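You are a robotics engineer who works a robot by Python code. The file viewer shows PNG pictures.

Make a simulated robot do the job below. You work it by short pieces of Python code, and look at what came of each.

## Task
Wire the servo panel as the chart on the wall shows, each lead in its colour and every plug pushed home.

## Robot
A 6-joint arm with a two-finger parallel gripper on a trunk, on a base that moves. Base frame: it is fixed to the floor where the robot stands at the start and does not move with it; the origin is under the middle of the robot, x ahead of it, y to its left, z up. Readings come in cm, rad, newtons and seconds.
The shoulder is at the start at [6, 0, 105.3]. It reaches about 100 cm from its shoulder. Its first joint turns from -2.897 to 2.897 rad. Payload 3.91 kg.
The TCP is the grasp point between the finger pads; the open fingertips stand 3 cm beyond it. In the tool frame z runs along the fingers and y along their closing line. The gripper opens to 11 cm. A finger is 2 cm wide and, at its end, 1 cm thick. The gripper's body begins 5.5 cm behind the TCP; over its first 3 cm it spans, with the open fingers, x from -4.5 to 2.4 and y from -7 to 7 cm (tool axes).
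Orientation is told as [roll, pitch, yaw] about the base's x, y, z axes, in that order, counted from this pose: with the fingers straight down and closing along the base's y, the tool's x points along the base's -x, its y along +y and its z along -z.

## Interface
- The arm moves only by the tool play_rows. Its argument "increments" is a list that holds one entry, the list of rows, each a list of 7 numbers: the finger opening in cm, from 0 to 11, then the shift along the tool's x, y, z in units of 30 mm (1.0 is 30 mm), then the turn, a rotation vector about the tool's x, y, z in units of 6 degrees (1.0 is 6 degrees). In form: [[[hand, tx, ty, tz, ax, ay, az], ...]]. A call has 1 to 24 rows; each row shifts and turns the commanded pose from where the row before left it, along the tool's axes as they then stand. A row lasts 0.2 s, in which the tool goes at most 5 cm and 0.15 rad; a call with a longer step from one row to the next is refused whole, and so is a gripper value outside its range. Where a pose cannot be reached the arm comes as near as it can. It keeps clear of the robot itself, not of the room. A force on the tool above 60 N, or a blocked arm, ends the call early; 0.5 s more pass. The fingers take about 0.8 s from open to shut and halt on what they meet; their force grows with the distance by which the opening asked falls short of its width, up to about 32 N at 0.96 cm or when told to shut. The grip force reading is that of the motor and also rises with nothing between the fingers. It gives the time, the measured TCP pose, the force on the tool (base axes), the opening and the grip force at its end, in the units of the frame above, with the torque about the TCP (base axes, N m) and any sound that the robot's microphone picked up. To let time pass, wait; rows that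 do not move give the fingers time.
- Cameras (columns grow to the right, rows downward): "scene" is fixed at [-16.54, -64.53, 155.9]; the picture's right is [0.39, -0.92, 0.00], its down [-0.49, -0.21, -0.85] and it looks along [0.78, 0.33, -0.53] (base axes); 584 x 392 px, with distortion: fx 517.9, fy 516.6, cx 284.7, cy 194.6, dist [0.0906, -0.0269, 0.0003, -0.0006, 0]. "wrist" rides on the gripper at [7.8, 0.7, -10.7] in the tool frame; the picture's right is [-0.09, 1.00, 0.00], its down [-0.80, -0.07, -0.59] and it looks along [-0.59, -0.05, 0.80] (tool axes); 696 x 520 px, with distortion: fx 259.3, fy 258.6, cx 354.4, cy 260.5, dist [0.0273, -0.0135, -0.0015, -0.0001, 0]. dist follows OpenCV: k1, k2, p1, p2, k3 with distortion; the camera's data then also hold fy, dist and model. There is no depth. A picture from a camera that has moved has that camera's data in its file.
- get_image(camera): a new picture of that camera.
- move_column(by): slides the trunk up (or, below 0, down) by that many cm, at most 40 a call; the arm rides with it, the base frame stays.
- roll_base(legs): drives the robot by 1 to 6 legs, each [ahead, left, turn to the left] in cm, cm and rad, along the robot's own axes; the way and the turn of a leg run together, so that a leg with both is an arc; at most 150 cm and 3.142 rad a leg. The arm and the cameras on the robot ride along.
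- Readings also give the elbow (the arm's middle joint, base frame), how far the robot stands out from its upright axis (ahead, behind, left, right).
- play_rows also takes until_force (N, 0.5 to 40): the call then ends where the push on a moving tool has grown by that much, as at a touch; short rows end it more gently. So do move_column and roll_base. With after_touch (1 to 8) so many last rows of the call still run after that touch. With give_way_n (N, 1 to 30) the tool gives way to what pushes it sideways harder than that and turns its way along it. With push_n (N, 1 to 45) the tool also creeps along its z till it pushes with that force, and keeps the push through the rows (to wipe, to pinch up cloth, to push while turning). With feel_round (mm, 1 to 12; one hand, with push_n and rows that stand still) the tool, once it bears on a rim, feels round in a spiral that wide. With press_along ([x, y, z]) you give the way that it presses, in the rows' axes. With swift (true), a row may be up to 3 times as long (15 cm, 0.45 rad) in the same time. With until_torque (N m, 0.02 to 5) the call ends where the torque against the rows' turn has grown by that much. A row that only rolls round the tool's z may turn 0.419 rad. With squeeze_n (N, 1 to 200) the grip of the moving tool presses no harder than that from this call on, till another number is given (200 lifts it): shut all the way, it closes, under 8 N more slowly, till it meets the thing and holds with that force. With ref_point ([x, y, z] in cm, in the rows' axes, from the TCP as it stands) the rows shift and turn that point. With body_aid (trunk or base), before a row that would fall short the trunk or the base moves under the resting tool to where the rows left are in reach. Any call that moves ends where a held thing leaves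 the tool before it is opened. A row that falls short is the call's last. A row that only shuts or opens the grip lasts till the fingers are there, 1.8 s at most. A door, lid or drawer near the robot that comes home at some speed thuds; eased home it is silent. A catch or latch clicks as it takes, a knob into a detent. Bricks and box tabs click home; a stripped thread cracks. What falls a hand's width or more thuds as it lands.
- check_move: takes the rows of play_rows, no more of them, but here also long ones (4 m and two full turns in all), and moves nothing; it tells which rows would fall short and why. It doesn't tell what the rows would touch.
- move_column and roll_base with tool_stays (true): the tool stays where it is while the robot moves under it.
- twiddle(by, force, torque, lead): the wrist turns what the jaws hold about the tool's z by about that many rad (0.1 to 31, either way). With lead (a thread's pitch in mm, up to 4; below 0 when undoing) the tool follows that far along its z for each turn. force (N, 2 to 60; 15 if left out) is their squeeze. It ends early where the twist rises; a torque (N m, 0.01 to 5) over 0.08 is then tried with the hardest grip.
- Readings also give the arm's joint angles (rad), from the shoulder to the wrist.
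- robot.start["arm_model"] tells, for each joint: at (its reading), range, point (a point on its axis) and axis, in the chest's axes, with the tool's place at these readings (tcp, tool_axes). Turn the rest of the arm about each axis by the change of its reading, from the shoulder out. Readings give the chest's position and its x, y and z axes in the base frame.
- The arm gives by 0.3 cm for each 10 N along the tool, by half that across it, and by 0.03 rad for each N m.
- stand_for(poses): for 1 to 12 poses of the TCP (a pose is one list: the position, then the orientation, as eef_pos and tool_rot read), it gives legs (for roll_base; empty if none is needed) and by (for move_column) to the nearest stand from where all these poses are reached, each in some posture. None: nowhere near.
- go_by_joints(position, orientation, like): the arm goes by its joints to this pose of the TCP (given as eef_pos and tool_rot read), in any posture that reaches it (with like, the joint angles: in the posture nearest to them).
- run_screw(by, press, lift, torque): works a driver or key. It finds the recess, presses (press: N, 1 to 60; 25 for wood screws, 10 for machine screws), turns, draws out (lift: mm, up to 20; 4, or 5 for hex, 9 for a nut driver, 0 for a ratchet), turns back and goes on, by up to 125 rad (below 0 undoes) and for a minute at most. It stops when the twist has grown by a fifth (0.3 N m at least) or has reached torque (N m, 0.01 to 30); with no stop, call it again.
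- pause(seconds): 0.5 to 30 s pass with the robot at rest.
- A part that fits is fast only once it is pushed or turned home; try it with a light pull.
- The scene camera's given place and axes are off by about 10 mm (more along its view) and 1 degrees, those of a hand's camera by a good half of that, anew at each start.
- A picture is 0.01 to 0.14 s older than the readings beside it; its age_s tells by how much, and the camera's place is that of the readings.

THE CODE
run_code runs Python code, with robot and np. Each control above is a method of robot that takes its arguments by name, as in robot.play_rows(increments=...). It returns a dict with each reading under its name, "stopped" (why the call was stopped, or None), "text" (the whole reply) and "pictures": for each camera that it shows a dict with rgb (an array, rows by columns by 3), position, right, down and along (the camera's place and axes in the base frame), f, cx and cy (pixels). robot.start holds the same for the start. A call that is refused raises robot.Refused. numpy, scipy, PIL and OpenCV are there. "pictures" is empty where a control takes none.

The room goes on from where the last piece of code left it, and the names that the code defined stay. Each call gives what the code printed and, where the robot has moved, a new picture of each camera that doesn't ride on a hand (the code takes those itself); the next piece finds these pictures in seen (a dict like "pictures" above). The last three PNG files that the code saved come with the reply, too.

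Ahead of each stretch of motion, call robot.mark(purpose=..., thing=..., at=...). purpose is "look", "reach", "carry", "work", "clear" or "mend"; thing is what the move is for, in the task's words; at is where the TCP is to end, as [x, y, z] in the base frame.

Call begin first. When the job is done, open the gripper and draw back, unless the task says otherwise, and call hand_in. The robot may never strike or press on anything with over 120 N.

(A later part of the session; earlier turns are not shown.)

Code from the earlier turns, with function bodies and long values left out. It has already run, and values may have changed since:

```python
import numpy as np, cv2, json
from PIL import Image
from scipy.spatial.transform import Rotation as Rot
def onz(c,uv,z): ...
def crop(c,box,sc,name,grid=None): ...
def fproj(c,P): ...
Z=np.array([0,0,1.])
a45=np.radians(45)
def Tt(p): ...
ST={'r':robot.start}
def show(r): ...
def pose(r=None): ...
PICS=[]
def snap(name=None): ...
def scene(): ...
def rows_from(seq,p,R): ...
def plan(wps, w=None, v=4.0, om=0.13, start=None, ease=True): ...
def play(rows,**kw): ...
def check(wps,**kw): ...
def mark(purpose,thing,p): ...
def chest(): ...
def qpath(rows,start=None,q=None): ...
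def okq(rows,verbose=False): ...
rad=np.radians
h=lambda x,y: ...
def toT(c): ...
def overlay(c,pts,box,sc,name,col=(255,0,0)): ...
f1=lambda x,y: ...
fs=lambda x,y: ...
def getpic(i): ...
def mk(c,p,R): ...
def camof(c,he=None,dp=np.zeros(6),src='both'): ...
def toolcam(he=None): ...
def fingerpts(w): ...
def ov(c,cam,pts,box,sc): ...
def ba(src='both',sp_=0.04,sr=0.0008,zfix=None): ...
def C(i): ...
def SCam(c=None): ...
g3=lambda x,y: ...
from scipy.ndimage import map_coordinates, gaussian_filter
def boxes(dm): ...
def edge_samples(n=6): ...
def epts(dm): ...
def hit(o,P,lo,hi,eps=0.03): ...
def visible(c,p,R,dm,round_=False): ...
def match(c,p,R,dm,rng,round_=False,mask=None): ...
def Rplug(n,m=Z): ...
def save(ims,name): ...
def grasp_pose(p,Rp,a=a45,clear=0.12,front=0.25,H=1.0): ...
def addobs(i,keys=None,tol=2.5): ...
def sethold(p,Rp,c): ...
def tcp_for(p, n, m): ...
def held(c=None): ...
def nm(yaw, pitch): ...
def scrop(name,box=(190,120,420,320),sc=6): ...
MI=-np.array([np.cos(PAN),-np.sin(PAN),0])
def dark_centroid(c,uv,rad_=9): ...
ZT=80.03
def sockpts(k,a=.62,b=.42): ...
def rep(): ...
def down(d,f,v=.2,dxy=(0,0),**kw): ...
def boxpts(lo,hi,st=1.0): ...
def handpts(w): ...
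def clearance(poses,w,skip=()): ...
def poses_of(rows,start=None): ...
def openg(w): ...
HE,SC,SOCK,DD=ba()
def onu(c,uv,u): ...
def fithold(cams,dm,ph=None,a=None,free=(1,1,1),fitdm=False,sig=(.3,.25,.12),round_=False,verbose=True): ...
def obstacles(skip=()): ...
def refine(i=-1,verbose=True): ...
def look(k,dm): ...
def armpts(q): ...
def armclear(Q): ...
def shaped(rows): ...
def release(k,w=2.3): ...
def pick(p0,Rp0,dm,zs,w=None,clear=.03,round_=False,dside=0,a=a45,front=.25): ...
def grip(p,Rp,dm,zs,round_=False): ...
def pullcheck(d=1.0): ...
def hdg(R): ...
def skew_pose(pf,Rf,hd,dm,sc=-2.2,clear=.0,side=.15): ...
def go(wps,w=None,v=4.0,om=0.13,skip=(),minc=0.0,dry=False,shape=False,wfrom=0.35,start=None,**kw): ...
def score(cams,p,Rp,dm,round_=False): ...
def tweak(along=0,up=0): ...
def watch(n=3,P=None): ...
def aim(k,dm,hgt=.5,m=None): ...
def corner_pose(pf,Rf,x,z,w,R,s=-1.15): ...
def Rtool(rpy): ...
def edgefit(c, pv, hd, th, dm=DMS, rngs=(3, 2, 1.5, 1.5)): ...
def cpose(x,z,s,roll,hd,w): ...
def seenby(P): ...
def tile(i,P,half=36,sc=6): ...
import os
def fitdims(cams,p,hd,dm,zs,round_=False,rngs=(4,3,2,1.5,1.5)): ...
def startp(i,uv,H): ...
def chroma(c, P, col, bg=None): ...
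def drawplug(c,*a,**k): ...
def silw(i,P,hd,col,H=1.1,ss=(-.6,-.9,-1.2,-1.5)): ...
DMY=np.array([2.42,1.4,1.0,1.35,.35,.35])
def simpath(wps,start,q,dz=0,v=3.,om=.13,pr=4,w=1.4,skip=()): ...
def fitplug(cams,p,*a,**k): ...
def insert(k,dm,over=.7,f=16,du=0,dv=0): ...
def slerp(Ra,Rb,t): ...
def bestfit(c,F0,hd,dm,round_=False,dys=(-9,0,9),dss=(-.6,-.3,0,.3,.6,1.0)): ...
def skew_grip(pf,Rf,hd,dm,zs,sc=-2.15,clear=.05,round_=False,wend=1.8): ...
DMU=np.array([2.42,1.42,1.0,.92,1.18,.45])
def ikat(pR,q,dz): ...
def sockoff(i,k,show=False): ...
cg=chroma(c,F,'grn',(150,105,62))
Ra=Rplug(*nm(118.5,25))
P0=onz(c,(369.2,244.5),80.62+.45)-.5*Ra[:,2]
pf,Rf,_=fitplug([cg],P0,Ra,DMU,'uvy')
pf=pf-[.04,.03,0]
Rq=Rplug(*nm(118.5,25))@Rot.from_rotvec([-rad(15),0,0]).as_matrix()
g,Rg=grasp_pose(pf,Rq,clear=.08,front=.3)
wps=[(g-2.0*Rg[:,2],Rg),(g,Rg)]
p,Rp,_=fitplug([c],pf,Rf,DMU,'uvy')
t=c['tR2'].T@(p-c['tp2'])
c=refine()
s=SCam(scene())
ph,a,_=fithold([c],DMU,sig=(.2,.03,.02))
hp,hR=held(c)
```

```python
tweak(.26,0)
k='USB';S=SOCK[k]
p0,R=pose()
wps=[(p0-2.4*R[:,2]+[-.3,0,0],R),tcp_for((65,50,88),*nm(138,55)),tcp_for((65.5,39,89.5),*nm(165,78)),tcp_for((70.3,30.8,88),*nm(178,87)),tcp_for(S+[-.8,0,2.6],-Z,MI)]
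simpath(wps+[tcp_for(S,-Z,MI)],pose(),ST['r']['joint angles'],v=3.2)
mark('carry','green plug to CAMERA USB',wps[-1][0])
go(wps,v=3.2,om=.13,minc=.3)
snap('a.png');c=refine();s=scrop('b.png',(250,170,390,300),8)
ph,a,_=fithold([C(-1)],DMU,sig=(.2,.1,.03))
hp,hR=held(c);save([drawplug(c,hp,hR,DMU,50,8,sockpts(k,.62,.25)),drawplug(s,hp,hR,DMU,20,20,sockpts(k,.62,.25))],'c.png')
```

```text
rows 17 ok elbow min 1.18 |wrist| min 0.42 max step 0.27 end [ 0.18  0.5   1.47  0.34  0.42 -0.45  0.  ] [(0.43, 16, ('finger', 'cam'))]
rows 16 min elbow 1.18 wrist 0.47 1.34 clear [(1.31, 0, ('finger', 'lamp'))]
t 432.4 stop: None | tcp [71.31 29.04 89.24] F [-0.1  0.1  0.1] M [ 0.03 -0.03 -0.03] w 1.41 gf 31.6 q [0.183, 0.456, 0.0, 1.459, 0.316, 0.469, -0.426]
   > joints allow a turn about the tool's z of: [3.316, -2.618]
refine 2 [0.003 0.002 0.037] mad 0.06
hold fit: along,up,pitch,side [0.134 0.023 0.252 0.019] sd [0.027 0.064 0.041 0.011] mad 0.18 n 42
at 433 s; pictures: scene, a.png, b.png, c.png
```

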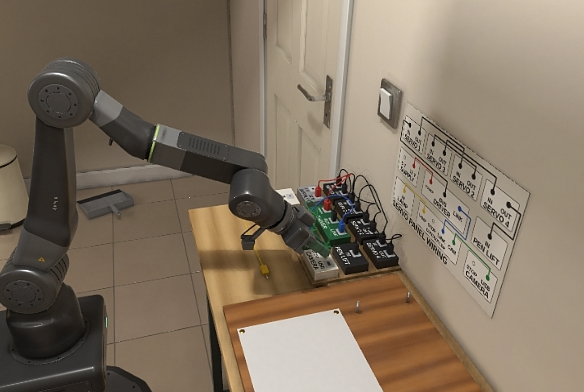

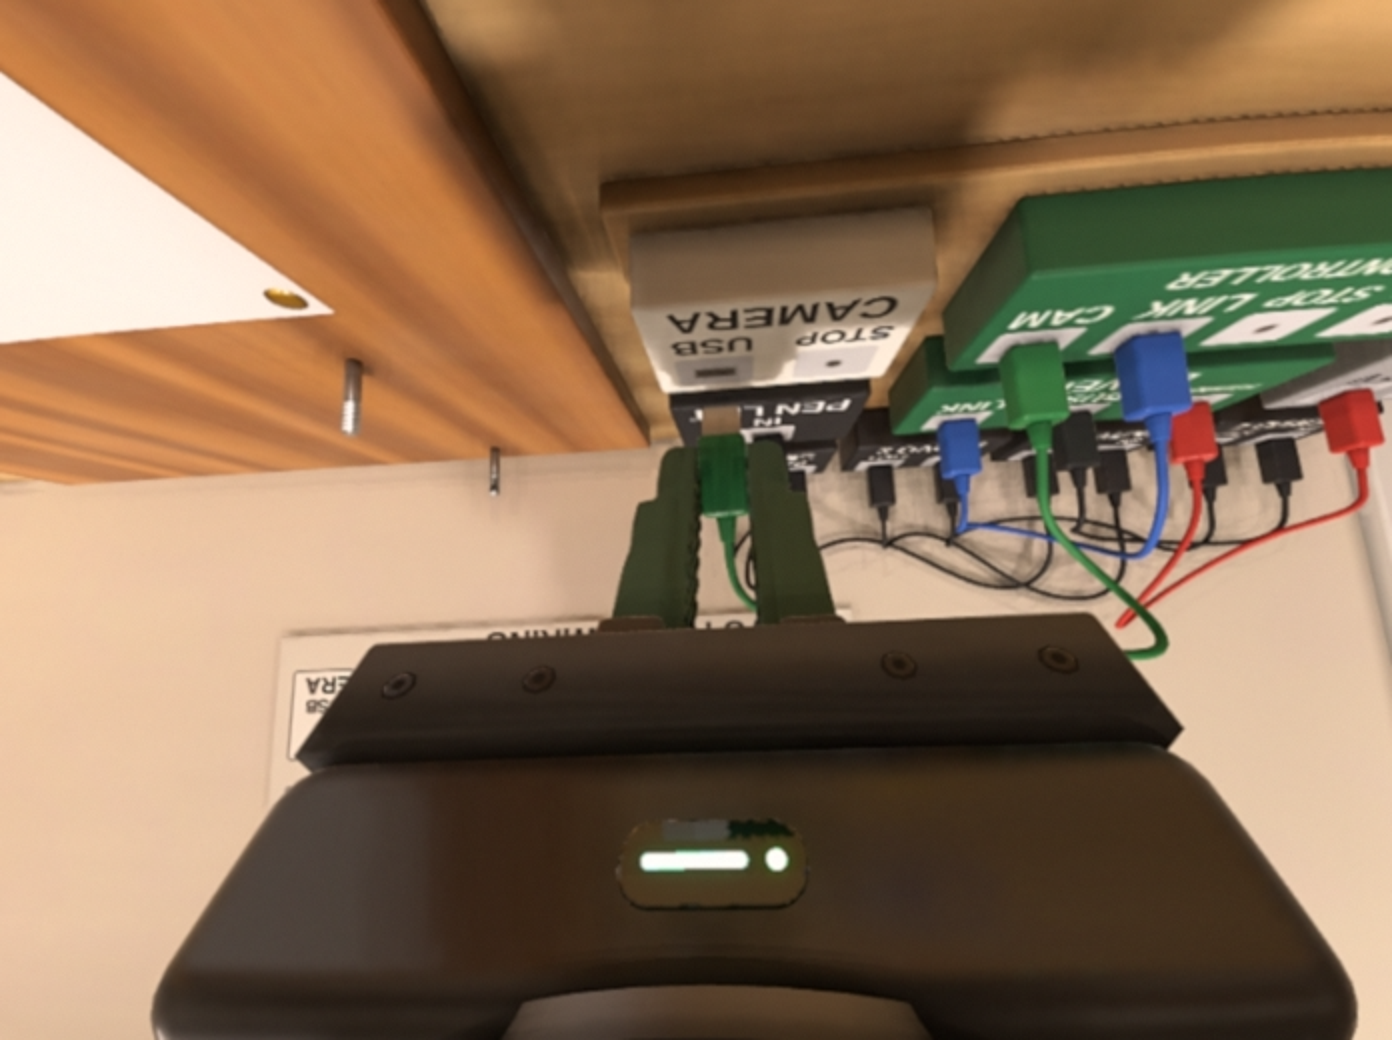

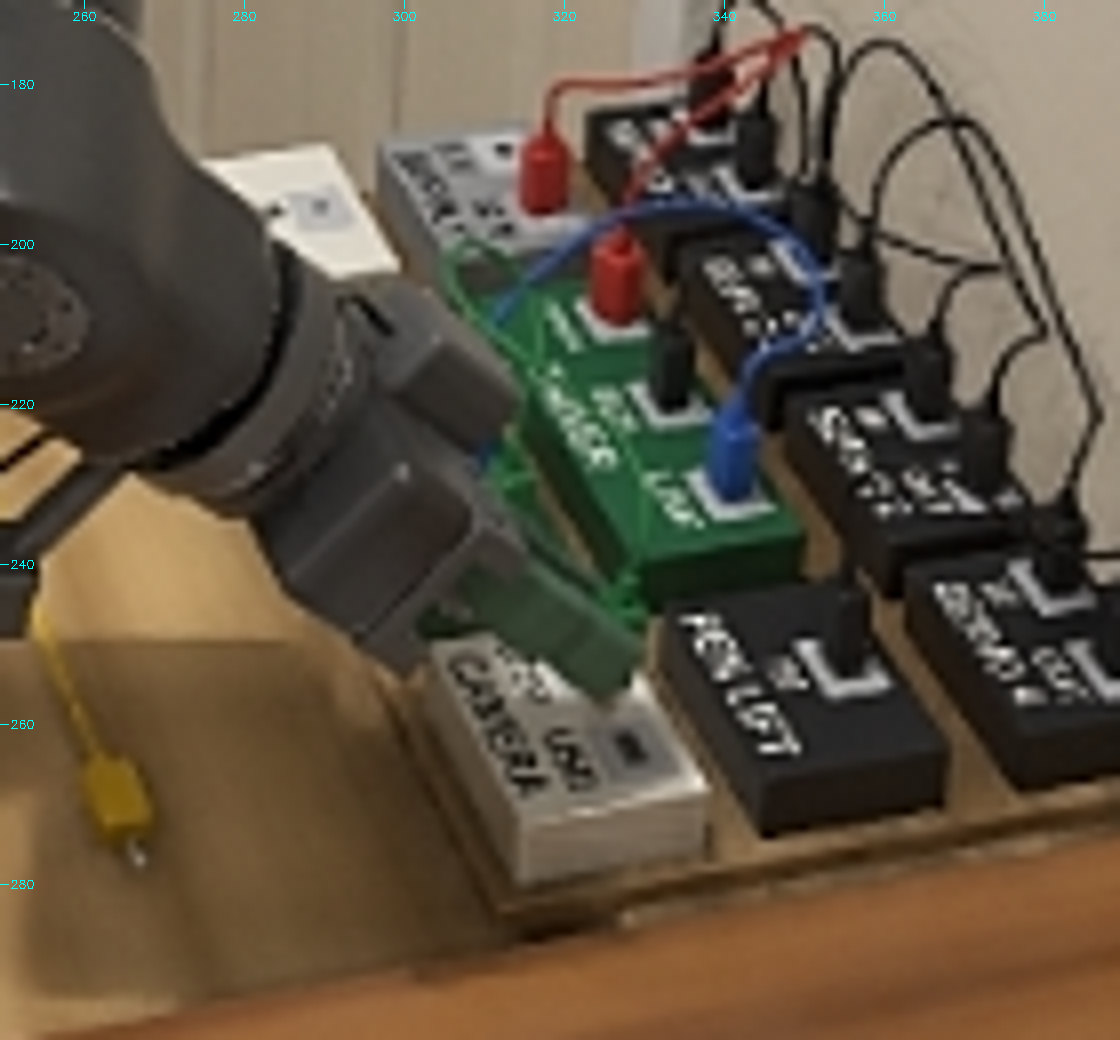

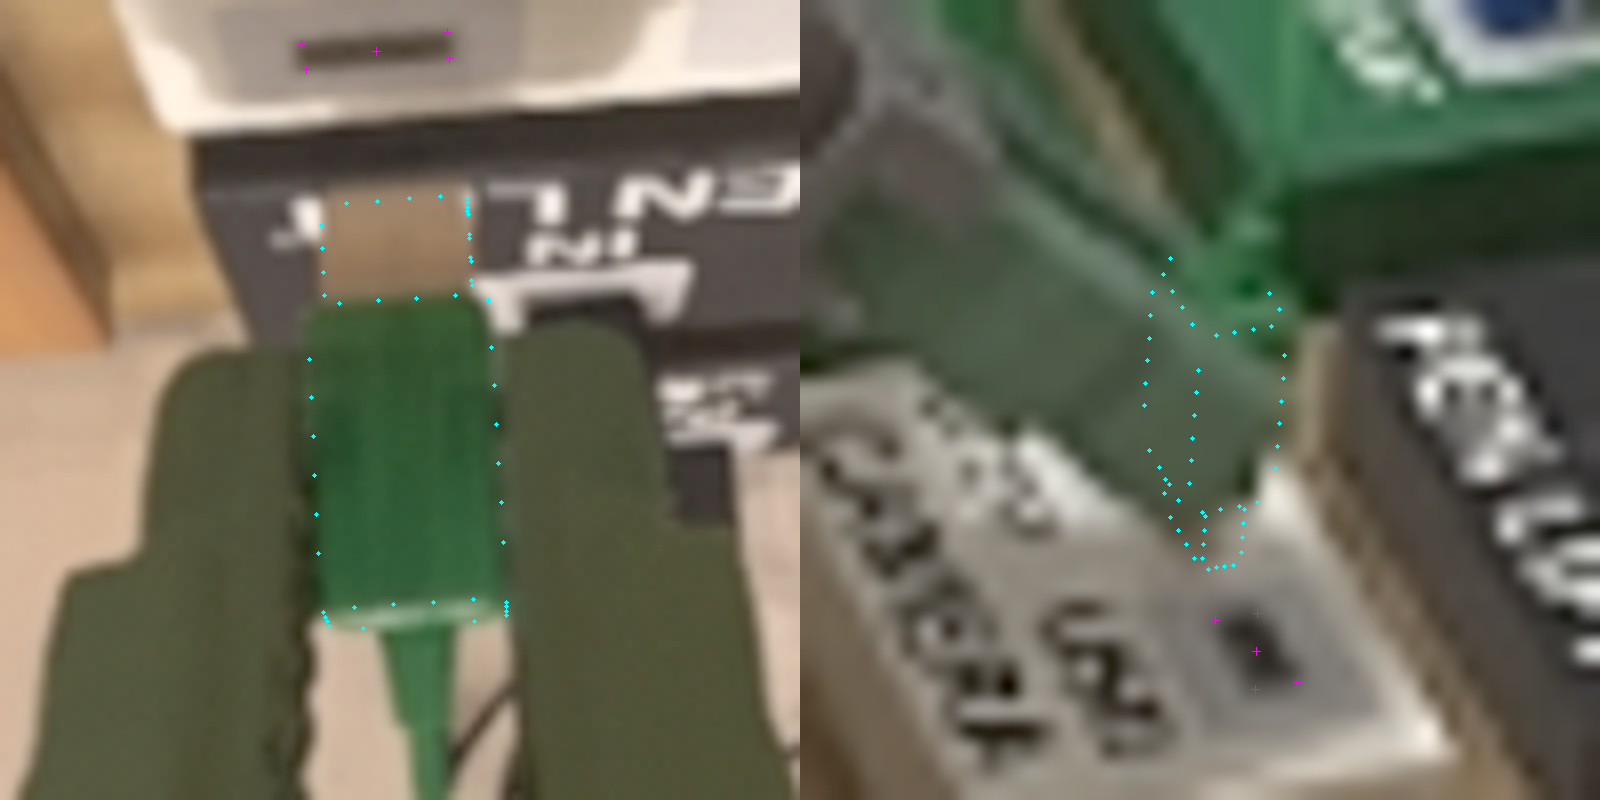

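```python
iA=[j for j in range(len(PICS)) if np.linalg.norm(PICS[j]['tp']-[71.16,39.28,89.3])<.3][0]
def prof(i,x0=356,x1=364):
    a=PICS[i]['rgb'].astype(float);ys=np.arange(198,275,.1);out=[]
    xs=np.linspace(-3,3,7)
    for y in ys: out.append([np.mean(map_coordinates(a[...,ch],[y-xs*.06,359.5+(y-215)*.05+xs],order=3,prefilter=False)) for ch in range(3)])
    return ys,np.array(out)
im=np.zeros((800,1600,3),np.uint8)+255
for j,i in enumerate((iA,len(PICS)-1)):
    ys,P=prof(i)
    for ch,col in enumerate(((255,0,0),(0,160,0),(0,0,255))):
        pts=np.c_[(ys-198)*20,400*j+390-P[:,ch]*1.8].astype(np.int32);cv2.polylines(im,[pts],False,col,1)
    for y in range(200,275,5): cv2.line(im,((y-198)*20,400*j),((y-198)*20,400*j+400),(200,200,200),1);cv2.putText(im,str(y),((y-198)*20,400*j+15),0,.5,(0,0,0),1)
Image.fromarray(im).save('a.png')
S_=[scene()['rgb'].astype(float) for _ in range(3)];s=SCam(dict(scene(),rgb=np.mean(S_,0).astype(np.uint8)))
x,y=fproj(s,held(c)[0]+Z)[0];box=(int(x)-14,int(y)-18,int(x)+14,int(y)+14)
crop(s,box,32,'b.png',2);a=np.array(Image.open('b.png'));hp,hR=held(c)
for t in (-3.4,-2.42,0,.92):
    uv=fproj(s,hp+t*hR[:,0])[0];cv2.drawMarker(a,(int((uv[0]-box[0]+.5)*32),int((uv[1]-box[1]+.5)*32)),(255,0,255),0,10,1)
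Image.fromarray(a).save('b.png');print(fproj(s,hp),fproj(s,hp+[1,0,0]),fproj(s,hp+Z))
```

```text
[[325.85365745 253.92401482]] [[330.12371086 253.19352108]] [[326.13609903 250.30028126]]
at 433 s; pictures: a.png, b.png
```

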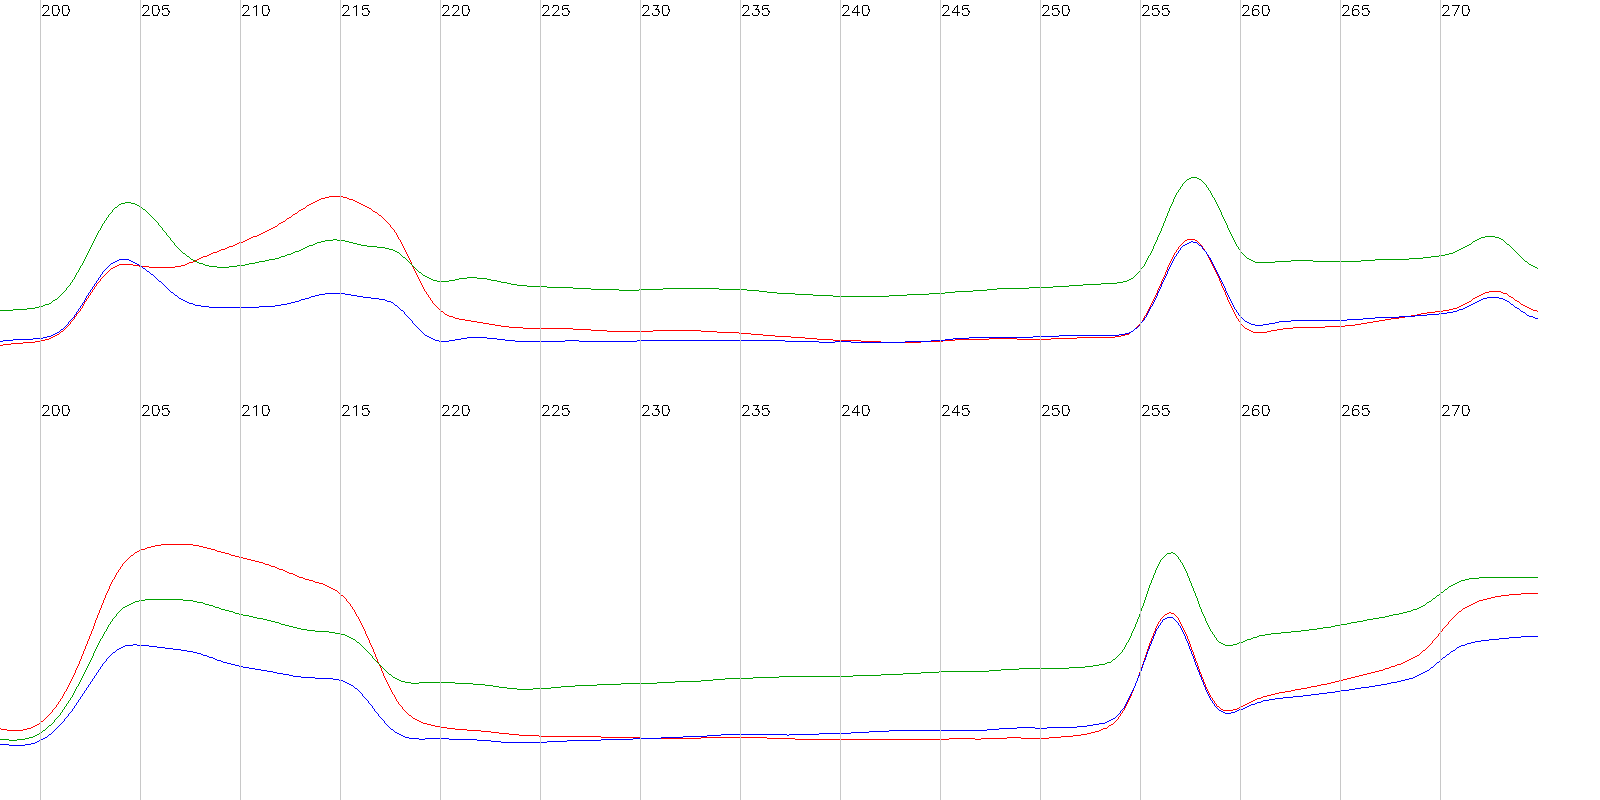

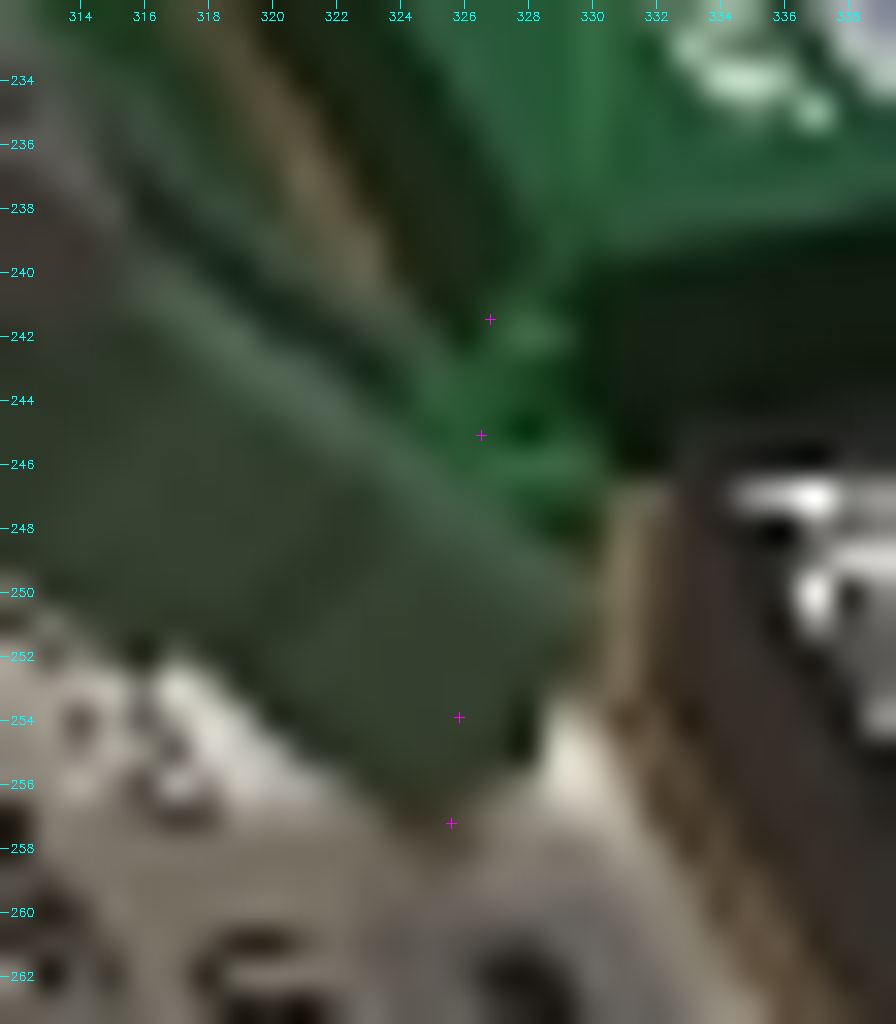

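```python
tweak(0,.04);ST['a']+=rad(6.3)
aim(k,DMU)
c=refine();hp,hR=held(c);print(hp-SOCK[k])
S_=[scene()['rgb'].astype(float) for _ in range(3)];s=SCam(dict(scene(),rgb=np.mean(S_,0).astype(np.uint8)))
def side(s,hp,hR,dm,k):
    x,y=fproj(s,hp+Z)[0];box=(int(x)-14,int(y)-16,int(x)+14,int(y)+14)
    crop(s,box,28,'t.png',2);a=np.array(Image.open('t.png'));os.remove('t.png');a=(255*(a/255.)**.7).astype(np.uint8)
    for P in [hp+t*hR[:,0] for t in (-3.4,-2.42,0,dm[3])]+[SOCK[k]]:
        uv=fproj(s,P)[0];cv2.drawMarker(a,(int((uv[0]-box[0]+.5)*28),int((uv[1]-box[1]+.5)*28)),(255,0,255),0,10,1)
    return a
save([drawplug(c,hp,hR,DMU,42,10,sockpts(k,.62,.25)),side(s,hp,hR,DMU,k)],'c.png')
```

```text
refine 2 [0.003 0.002 0.037] mad 0.06
rows 3 min elbow 1.48 wrist 0.33 0.43 clear []
t 433.9 stop: None | tcp [71.94 28.84 87.82] F [-0.1 -0.2  0. ] M [-0.02  0.01  0.01] w 1.41 gf 31.8 q [0.199, 0.473, 0.0, 1.499, 0.522, 0.325, -0.632]
   > joints allow a turn about the tool's z of: [3.665, -2.269]
[ 0.18656769 -0.08908154  1.42285044]
at 434 s; pictures: scene, c.png
```

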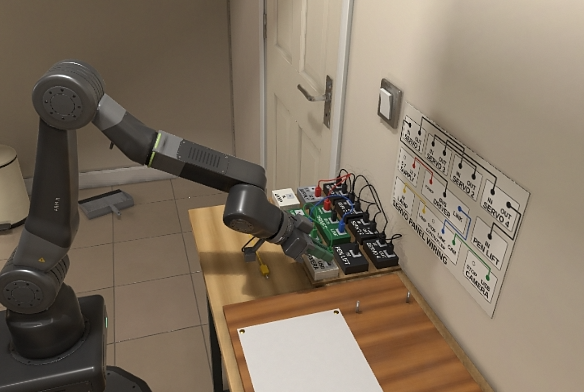

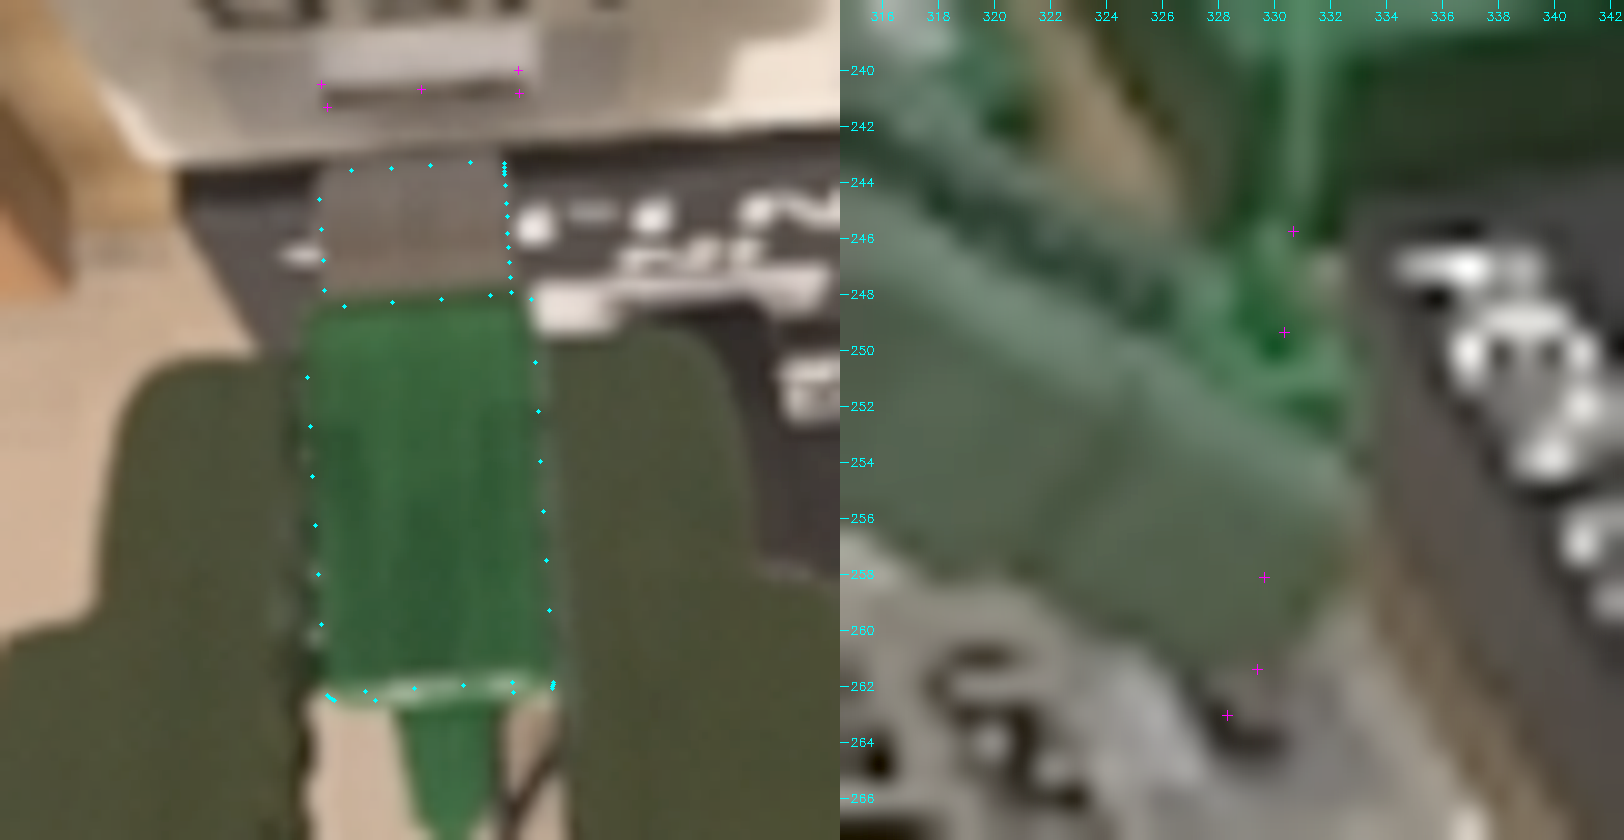

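```python
r=insert(k,DMU,du=.09,dv=-.04)
look(k,DMU)
```

```text
error [ 0.1  -0.05  1.42]
t 436.3 stop: None | tcp [71.54 28.95 86.4 ] F [ 2.9 -0.4 14.6] M [-0.   -0.45 -0.01] w 1.42 gf 32.4 q [0.206, 0.49, 0.0, 1.517, 0.63, 0.279, -0.745]
   > joints allow a turn about the tool's z of: [3.665, -2.269]
   > heard: snap
   plug face [74.3  28.9  83.48] above socket 0.03 nose [ 0.02  -0.008 -1.   ]
at 436 s; pictures: scene, c.png
```

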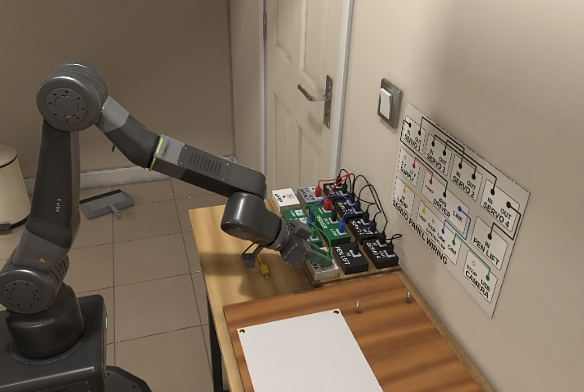

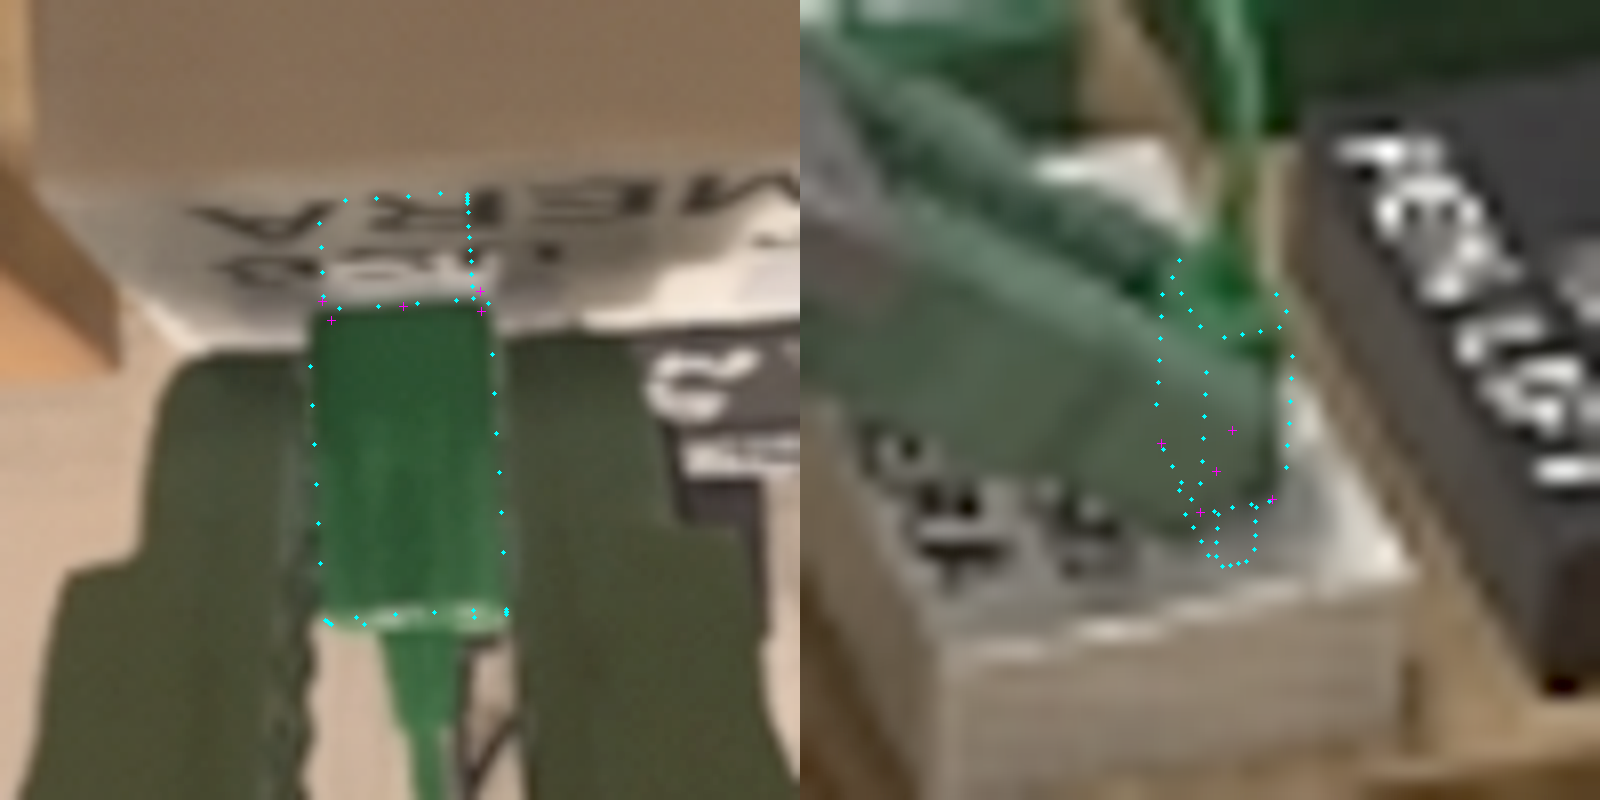

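```python
r=pullcheck(1.0)
if Tt(r['ft_force'])[2]<-2: release(k,w=2.1)
pY=np.array([60.95,61.3,ZT+.5]);RY=Rplug(nm(90.5,0)[0]);g,Rg=grasp_pose(pY,RY,clear=.08)
p,R=pose();q=ST['r']['joint angles']
w1=[(p-4.5*R[:,2],R),((63,43,91),slerp(R,Rg,.5)),(g+[0,-.6,3.2],Rg)]
st,q1=simpath(w1,(p,R),q,skip=['USB'],w=2.1,v=4,om=.145)
st,q1=simpath([(g,Rg)],st,q1,w=2.1)
ST['ph'],ST['a']=np.array([.5,0,3.9]),a45
S=SOCK['LAMPIN']
w2=[tcp_for((62,60.8,84),*nm(92,12)),tcp_for((66,59.8,87.3),*nm(110,45)),tcp_for((71,58.8,87.6),*nm(145,77)),tcp_for(S+[-.7,.25,2.9],*nm(160,90))]
st2,q2=simpath(w2+[tcp_for(S,*nm(160,90))],st,q1,v=2.5,om=.12)
```

```text
t 437.2 stop: None | tcp [71.76 28.85 86.39] F [ 0.4 -0.  -2.4] M [-0.01  0.08 -0.02] w 1.42 gf 31.9 q [0.201, 0.489, 0.0, 1.511, 0.567, 0.302, -0.681]
   > mean force: [0.14, -0.59, -2.3]
   > joints allow a turn about the tool's z of: [3.665, -2.269]
   plug face [74.46 28.82 83.41] above socket -0.04 nose [-0.001 -0.002 -1.   ]
t 438.2 stop: None | tcp [71.69 28.94 86.6 ] F [-0.2 -0.4  0.1] M [ 0.01 -0.03  0.  ] w 2.07 gf 0.1 q [0.199, 0.487, 0.0, 1.51, 0.559, 0.304, -0.67]
   > mean force: [0.44, -0.8, -1.5]
   > joints allow a turn about the tool's z of: [3.665, -2.269]
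rows 17 ok elbow min 1.35 |wrist| min 0.32 max step 0.27 end [-0.09  0.52  1.38  0.82  1.29  1.38  0.  ] []
rows 3 ok elbow min 1.39 |wrist| min 1.23 max step 0.03 end [-0.1   0.57  1.41  0.84  1.23  1.32  0.  ] [(0.08, 2, ('finger', 'table'))]
rows 20 ok elbow min 1.08 |wrist| min 0.67 max step 0.14 end [-0.5   0.58  1.57 -1.01  0.67  1.56  0.  ] [(0.28, 19, ('finger', 'lamp'))]
at 438 s; pictures: scene
```

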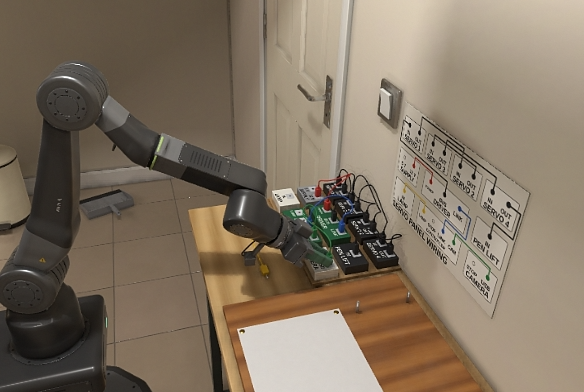

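```python
mark('reach','yellow lead',g)
go(w1,w=2.1,om=.145,minc=.5,skip=['USB'])
snap();c=refine();ST['col']='yel';ST['bg']=(215,165,110)
p,Rp,_=fitplug([c],pY,RY,DMY,'uvy',round_=True,rngs=(4,3,2,1.5))
ok=np.linalg.norm(p-pY)<.4 and abs(hdg(Rp)-90.5)<4
if ok: p,Rp=pick(p,Rplug(nm(90.5,0)[0]),DMY,ZT,clear=.08,round_=True)
else: save([drawplug(c,p,Rp,DMY,35,8)],'c.png')
```

```text
rows 17 min elbow 1.35 wrist 0.32 1.3 clear []
t 442.1 stop: None | tcp [61.17 57.67 86.2 ] F [-0.6  0.   0.4] M [-0.02 -0.01  0.01] w 2.07 gf 0.2 q [-0.086, 0.518, 0.0, 1.375, 0.827, 1.3, 1.372]
   > joints allow a turn about the tool's z of: [1.571, -4.363]
plug [61.17 61.3  80.53] nose [0.011 1.    0.   ] wide [-1.     0.011  0.   ] n 30 mad 0.17 sd [0.023 0.023 0.017] 
plug [61.16 61.3  80.53] nose [0.006 1.    0.   ] wide [-1.     0.006  0.   ] n 31 mad 0.13 sd [0.022 0.021 0.015] 
t 443.9 stop: None | tcp [60.87 58.25 82.8 ] F [-0.6  0.7  1.5] M [ 0.02 -0.02  0.01] w 2.07 gf 0.0 q [-0.098, 0.559, 0.0, 1.422, 0.843, 1.223, 1.33]
   > joints allow a turn about the tool's z of: [1.571, -4.189]
plug [61.06 61.35 80.53] nose [0.014 1.    0.   ] wide [-1.     0.014  0.   ] n 33 mad 0.24 sd [0.022 0.018 0.014] 
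in tool [0.67 0.16 3.9 ]
at 444 s; pictures: scene, c.png
```

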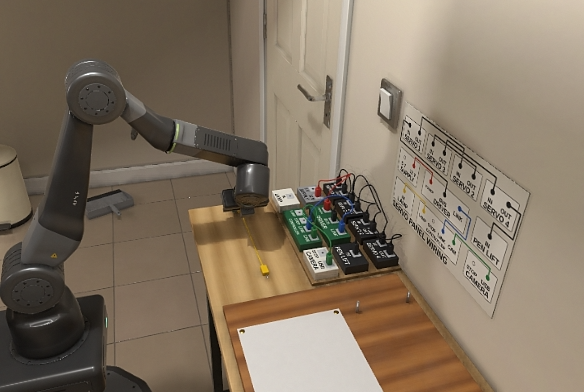

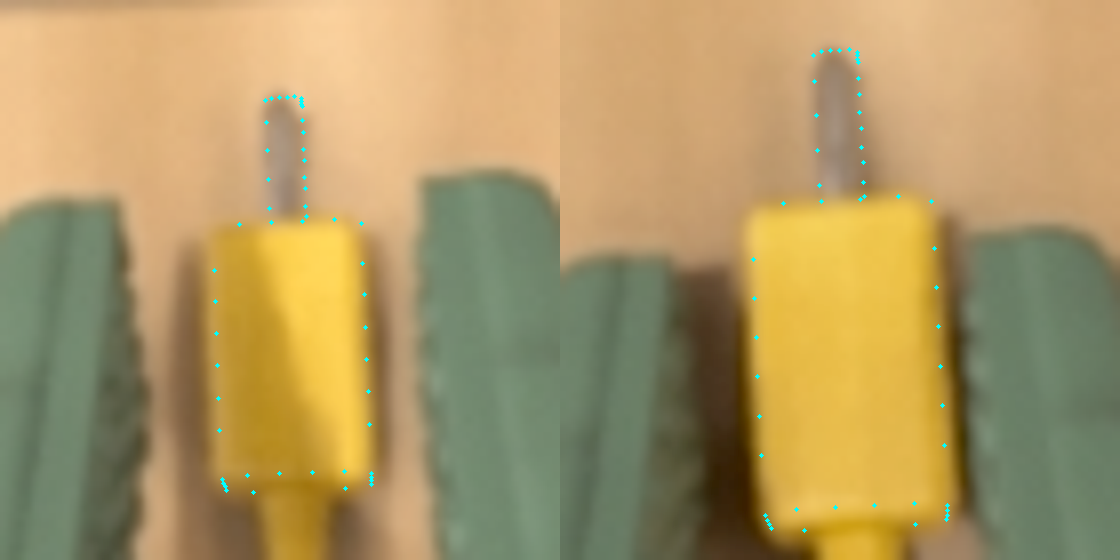

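```python
grip(p,Rp,DMY,ZT,round_=True);ST['col']=None
c=C(-1);print('corner over table',(c['tp2']+c['tR2']@np.array([-1,0,3]))[2]-ZT)
k='LAMPIN';S=SOCK[k]
w2=[tcp_for((62,60.8,84),*nm(92,12)),tcp_for((66,59.8,87.3),*nm(110,45)),tcp_for((71,58.8,87.6),*nm(145,77)),tcp_for(S+[-.7,.25,2.9],*nm(160,90))]
mark('carry','yellow plug to LAMP IN',w2[-1][0])
go(w2,v=2.5,om=.12,minc=.3)
snap('a.png');c=refine();s=scrop('b.png',(230,150,370,280),8)
ph,a,_=fithold([C(-1)],DMY,sig=(.2,.1,.03),round_=True)
hp,hR=held(c);save([drawplug(c,hp,hR,DMY,42,10,[SOCK[k]]),side(s,hp,hR,DMY,k)],'c.png')
```

```text
t 444.6 stop: None | tcp [60.86 58.3  82.83] F [-0.2  0.4 -0.6] M [-0.05 -0.03 -0.01] w 1.37 gf 31.9 q [-0.099, 0.559, 0.0, 1.422, 0.843, 1.223, 1.332]
   > mean force: [0.07, -0.03, 0.53]
   > joints allow a turn about the tool's z of: [1.571, -4.189]
plug [60.89 61.38 80.53] nose [0.007 1.    0.   ] wide [-1.     0.007  0.   ] n 32 mad 0.22 sd [0.008 0.012] 
hold [ 0.64 -0.    3.92] 45.2
corner over table -0.006426573739588548
rows 18 min elbow 1.09 wrist 0.72 1.46 clear [(1.24, 0, ('finger', 'table'))]
t 449.2 stop: None | tcp [71.55 59.37 89.68] F [ 0.8 -0.3  0.4] M [ 0.01  0.01 -0.01] w 1.37 gf 31.9 q [-0.517, 0.532, 0.0, 1.543, -0.934, 0.719, 1.468]
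   > joints allow a turn about the tool's z of: [1.396, -4.363]
refine 2 [ 0.018  0.049 -0.036] mad 0.33
hold fit: along,up,pitch,side [-0.192  0.243 -0.145 -0.013] sd [0.025 0.095 0.017 0.01 ] mad 0.2 n 33
at 449 s; pictures: scene, a.png, b.png, c.png
```

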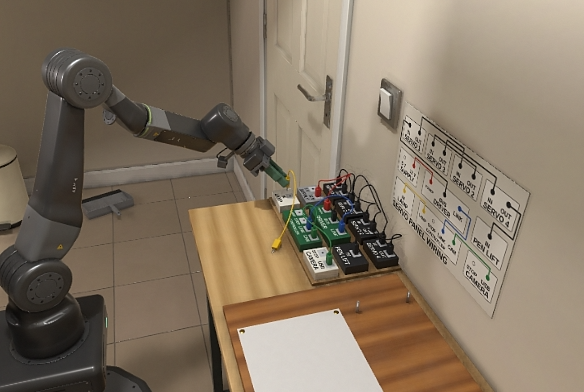

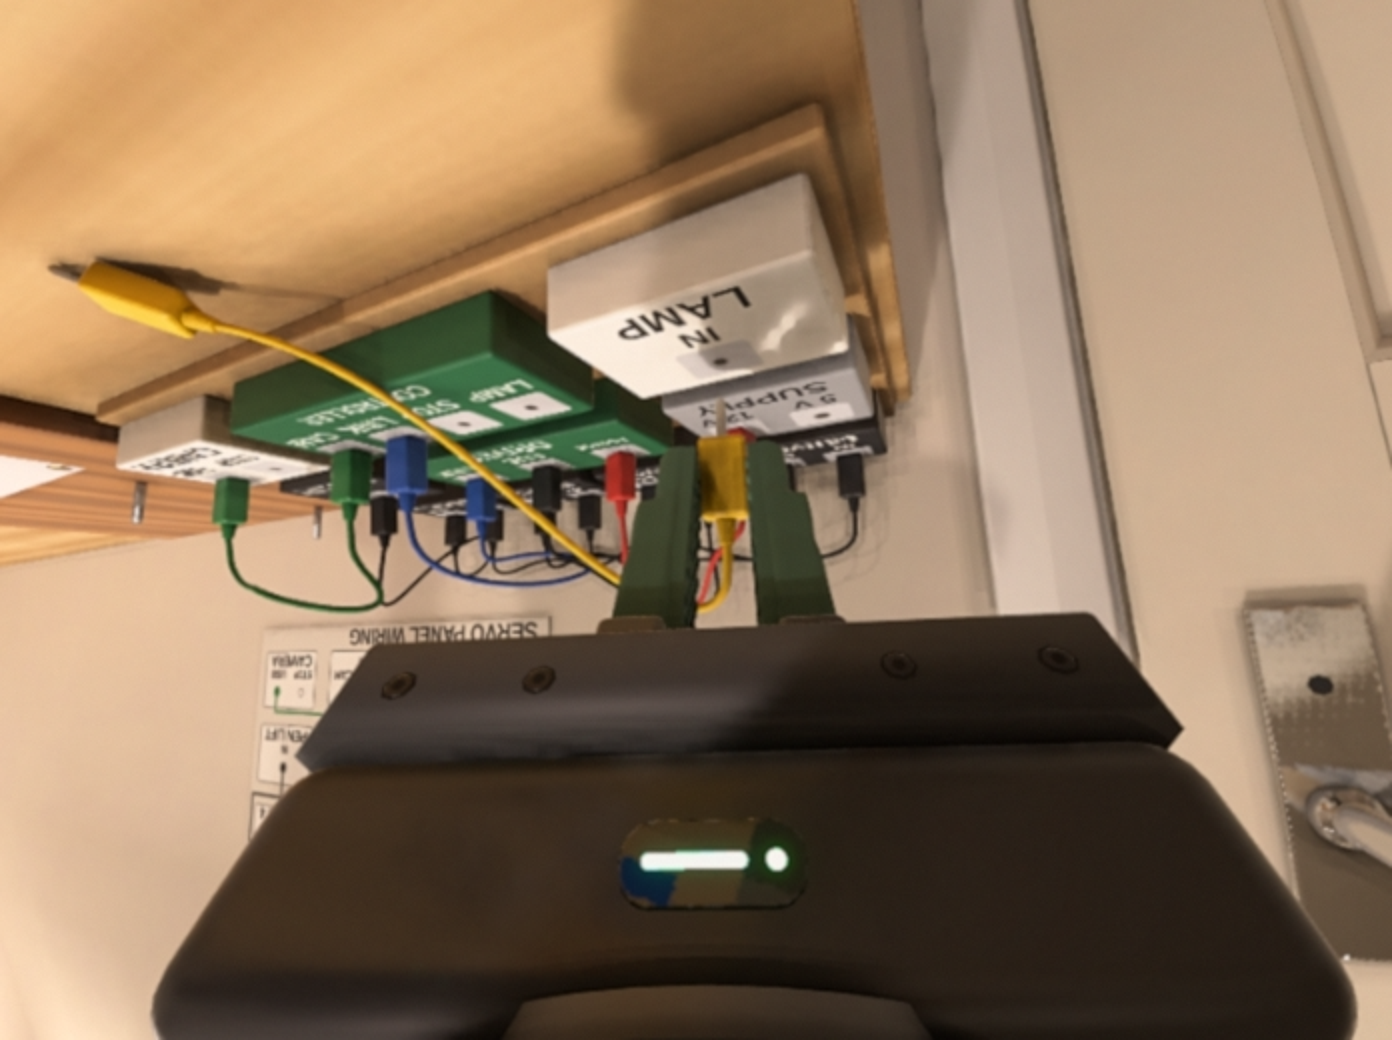

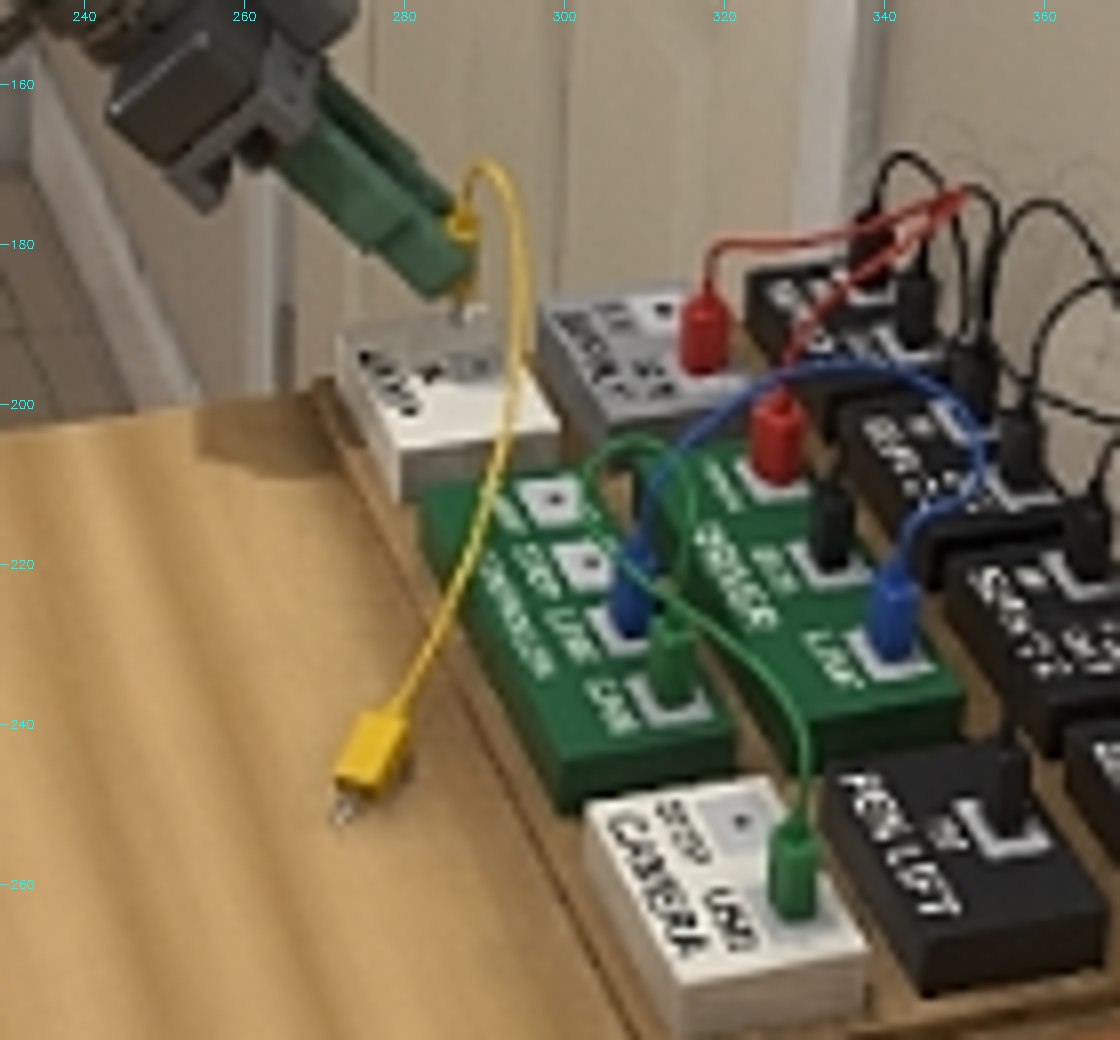

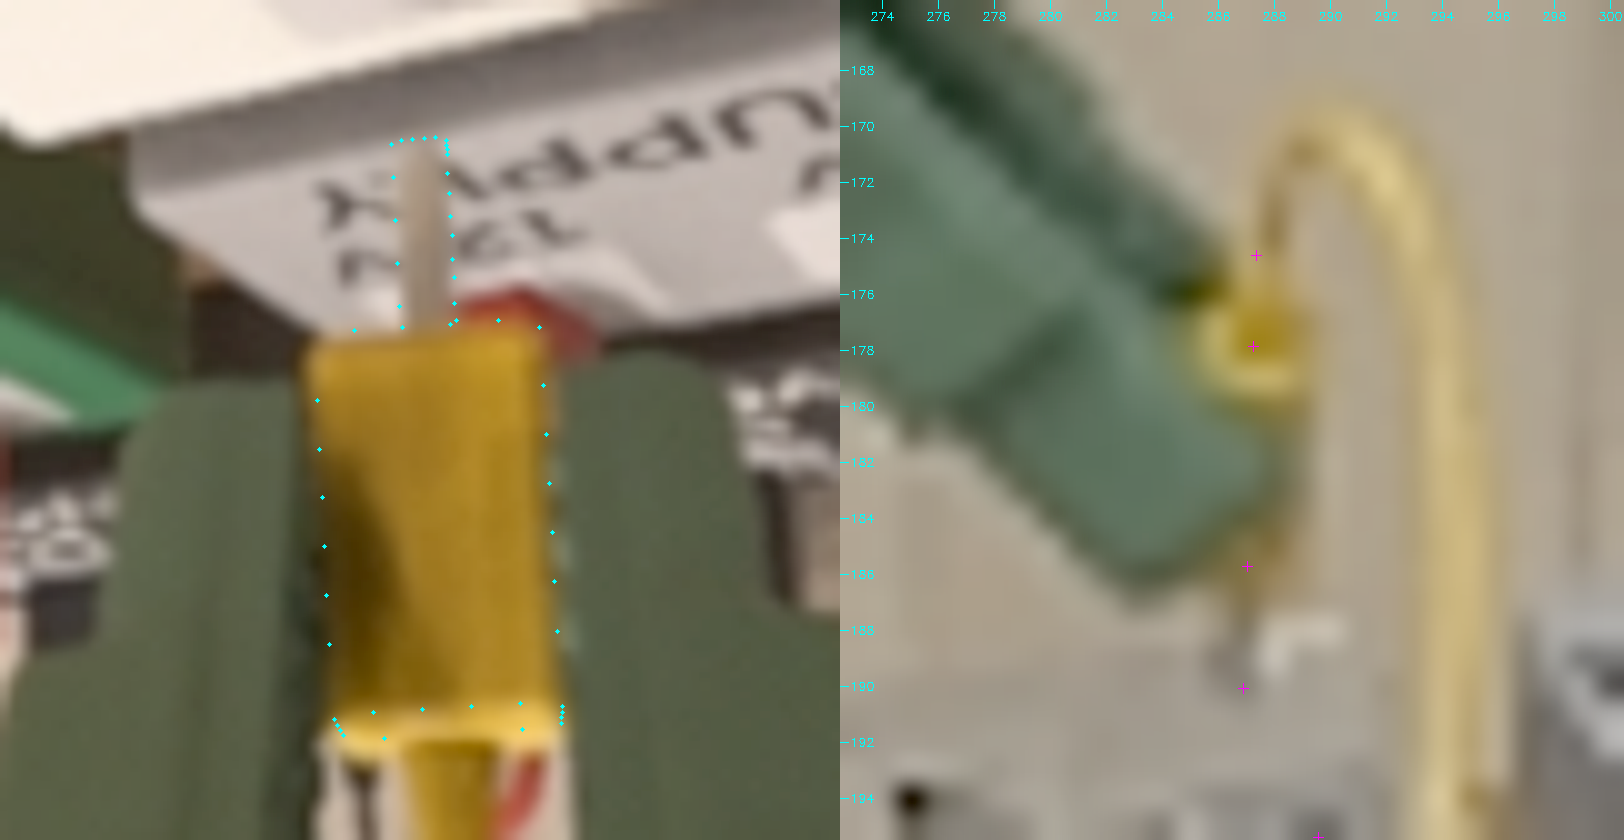

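```python
tweak(-.08,.01)
m_=nm(160,90)[1]
aim(k,DMY,hgt=.45,m=m_)
c=refine();hp,hR=held(c);print(hp-SOCK[k])
s=SCam(scene())
save([drawplug(c,hp,hR,DMY,42,10,[SOCK[k]]),side(s,hp,hR,DMY,k)],'c.png')
```

```text
refine 2 [ 0.018  0.049 -0.036] mad 0.33
rows 3 min elbow 1.55 wrist 0.69 0.71 clear []
t 450.2 stop: None | tcp [72.33 59.18 88.22] F [0.4 1.1 0. ] M [ 0.01 -0.02  0.01] w 1.37 gf 32.0 q [-0.501, 0.56, 0.0, 1.543, -0.96, 0.693, 1.492]
   > joints allow a turn about the tool's z of: [1.396, -4.538]
[ 0.10219407 -0.11384405  1.66035004]
at 450 s; pictures: scene, c.png
```

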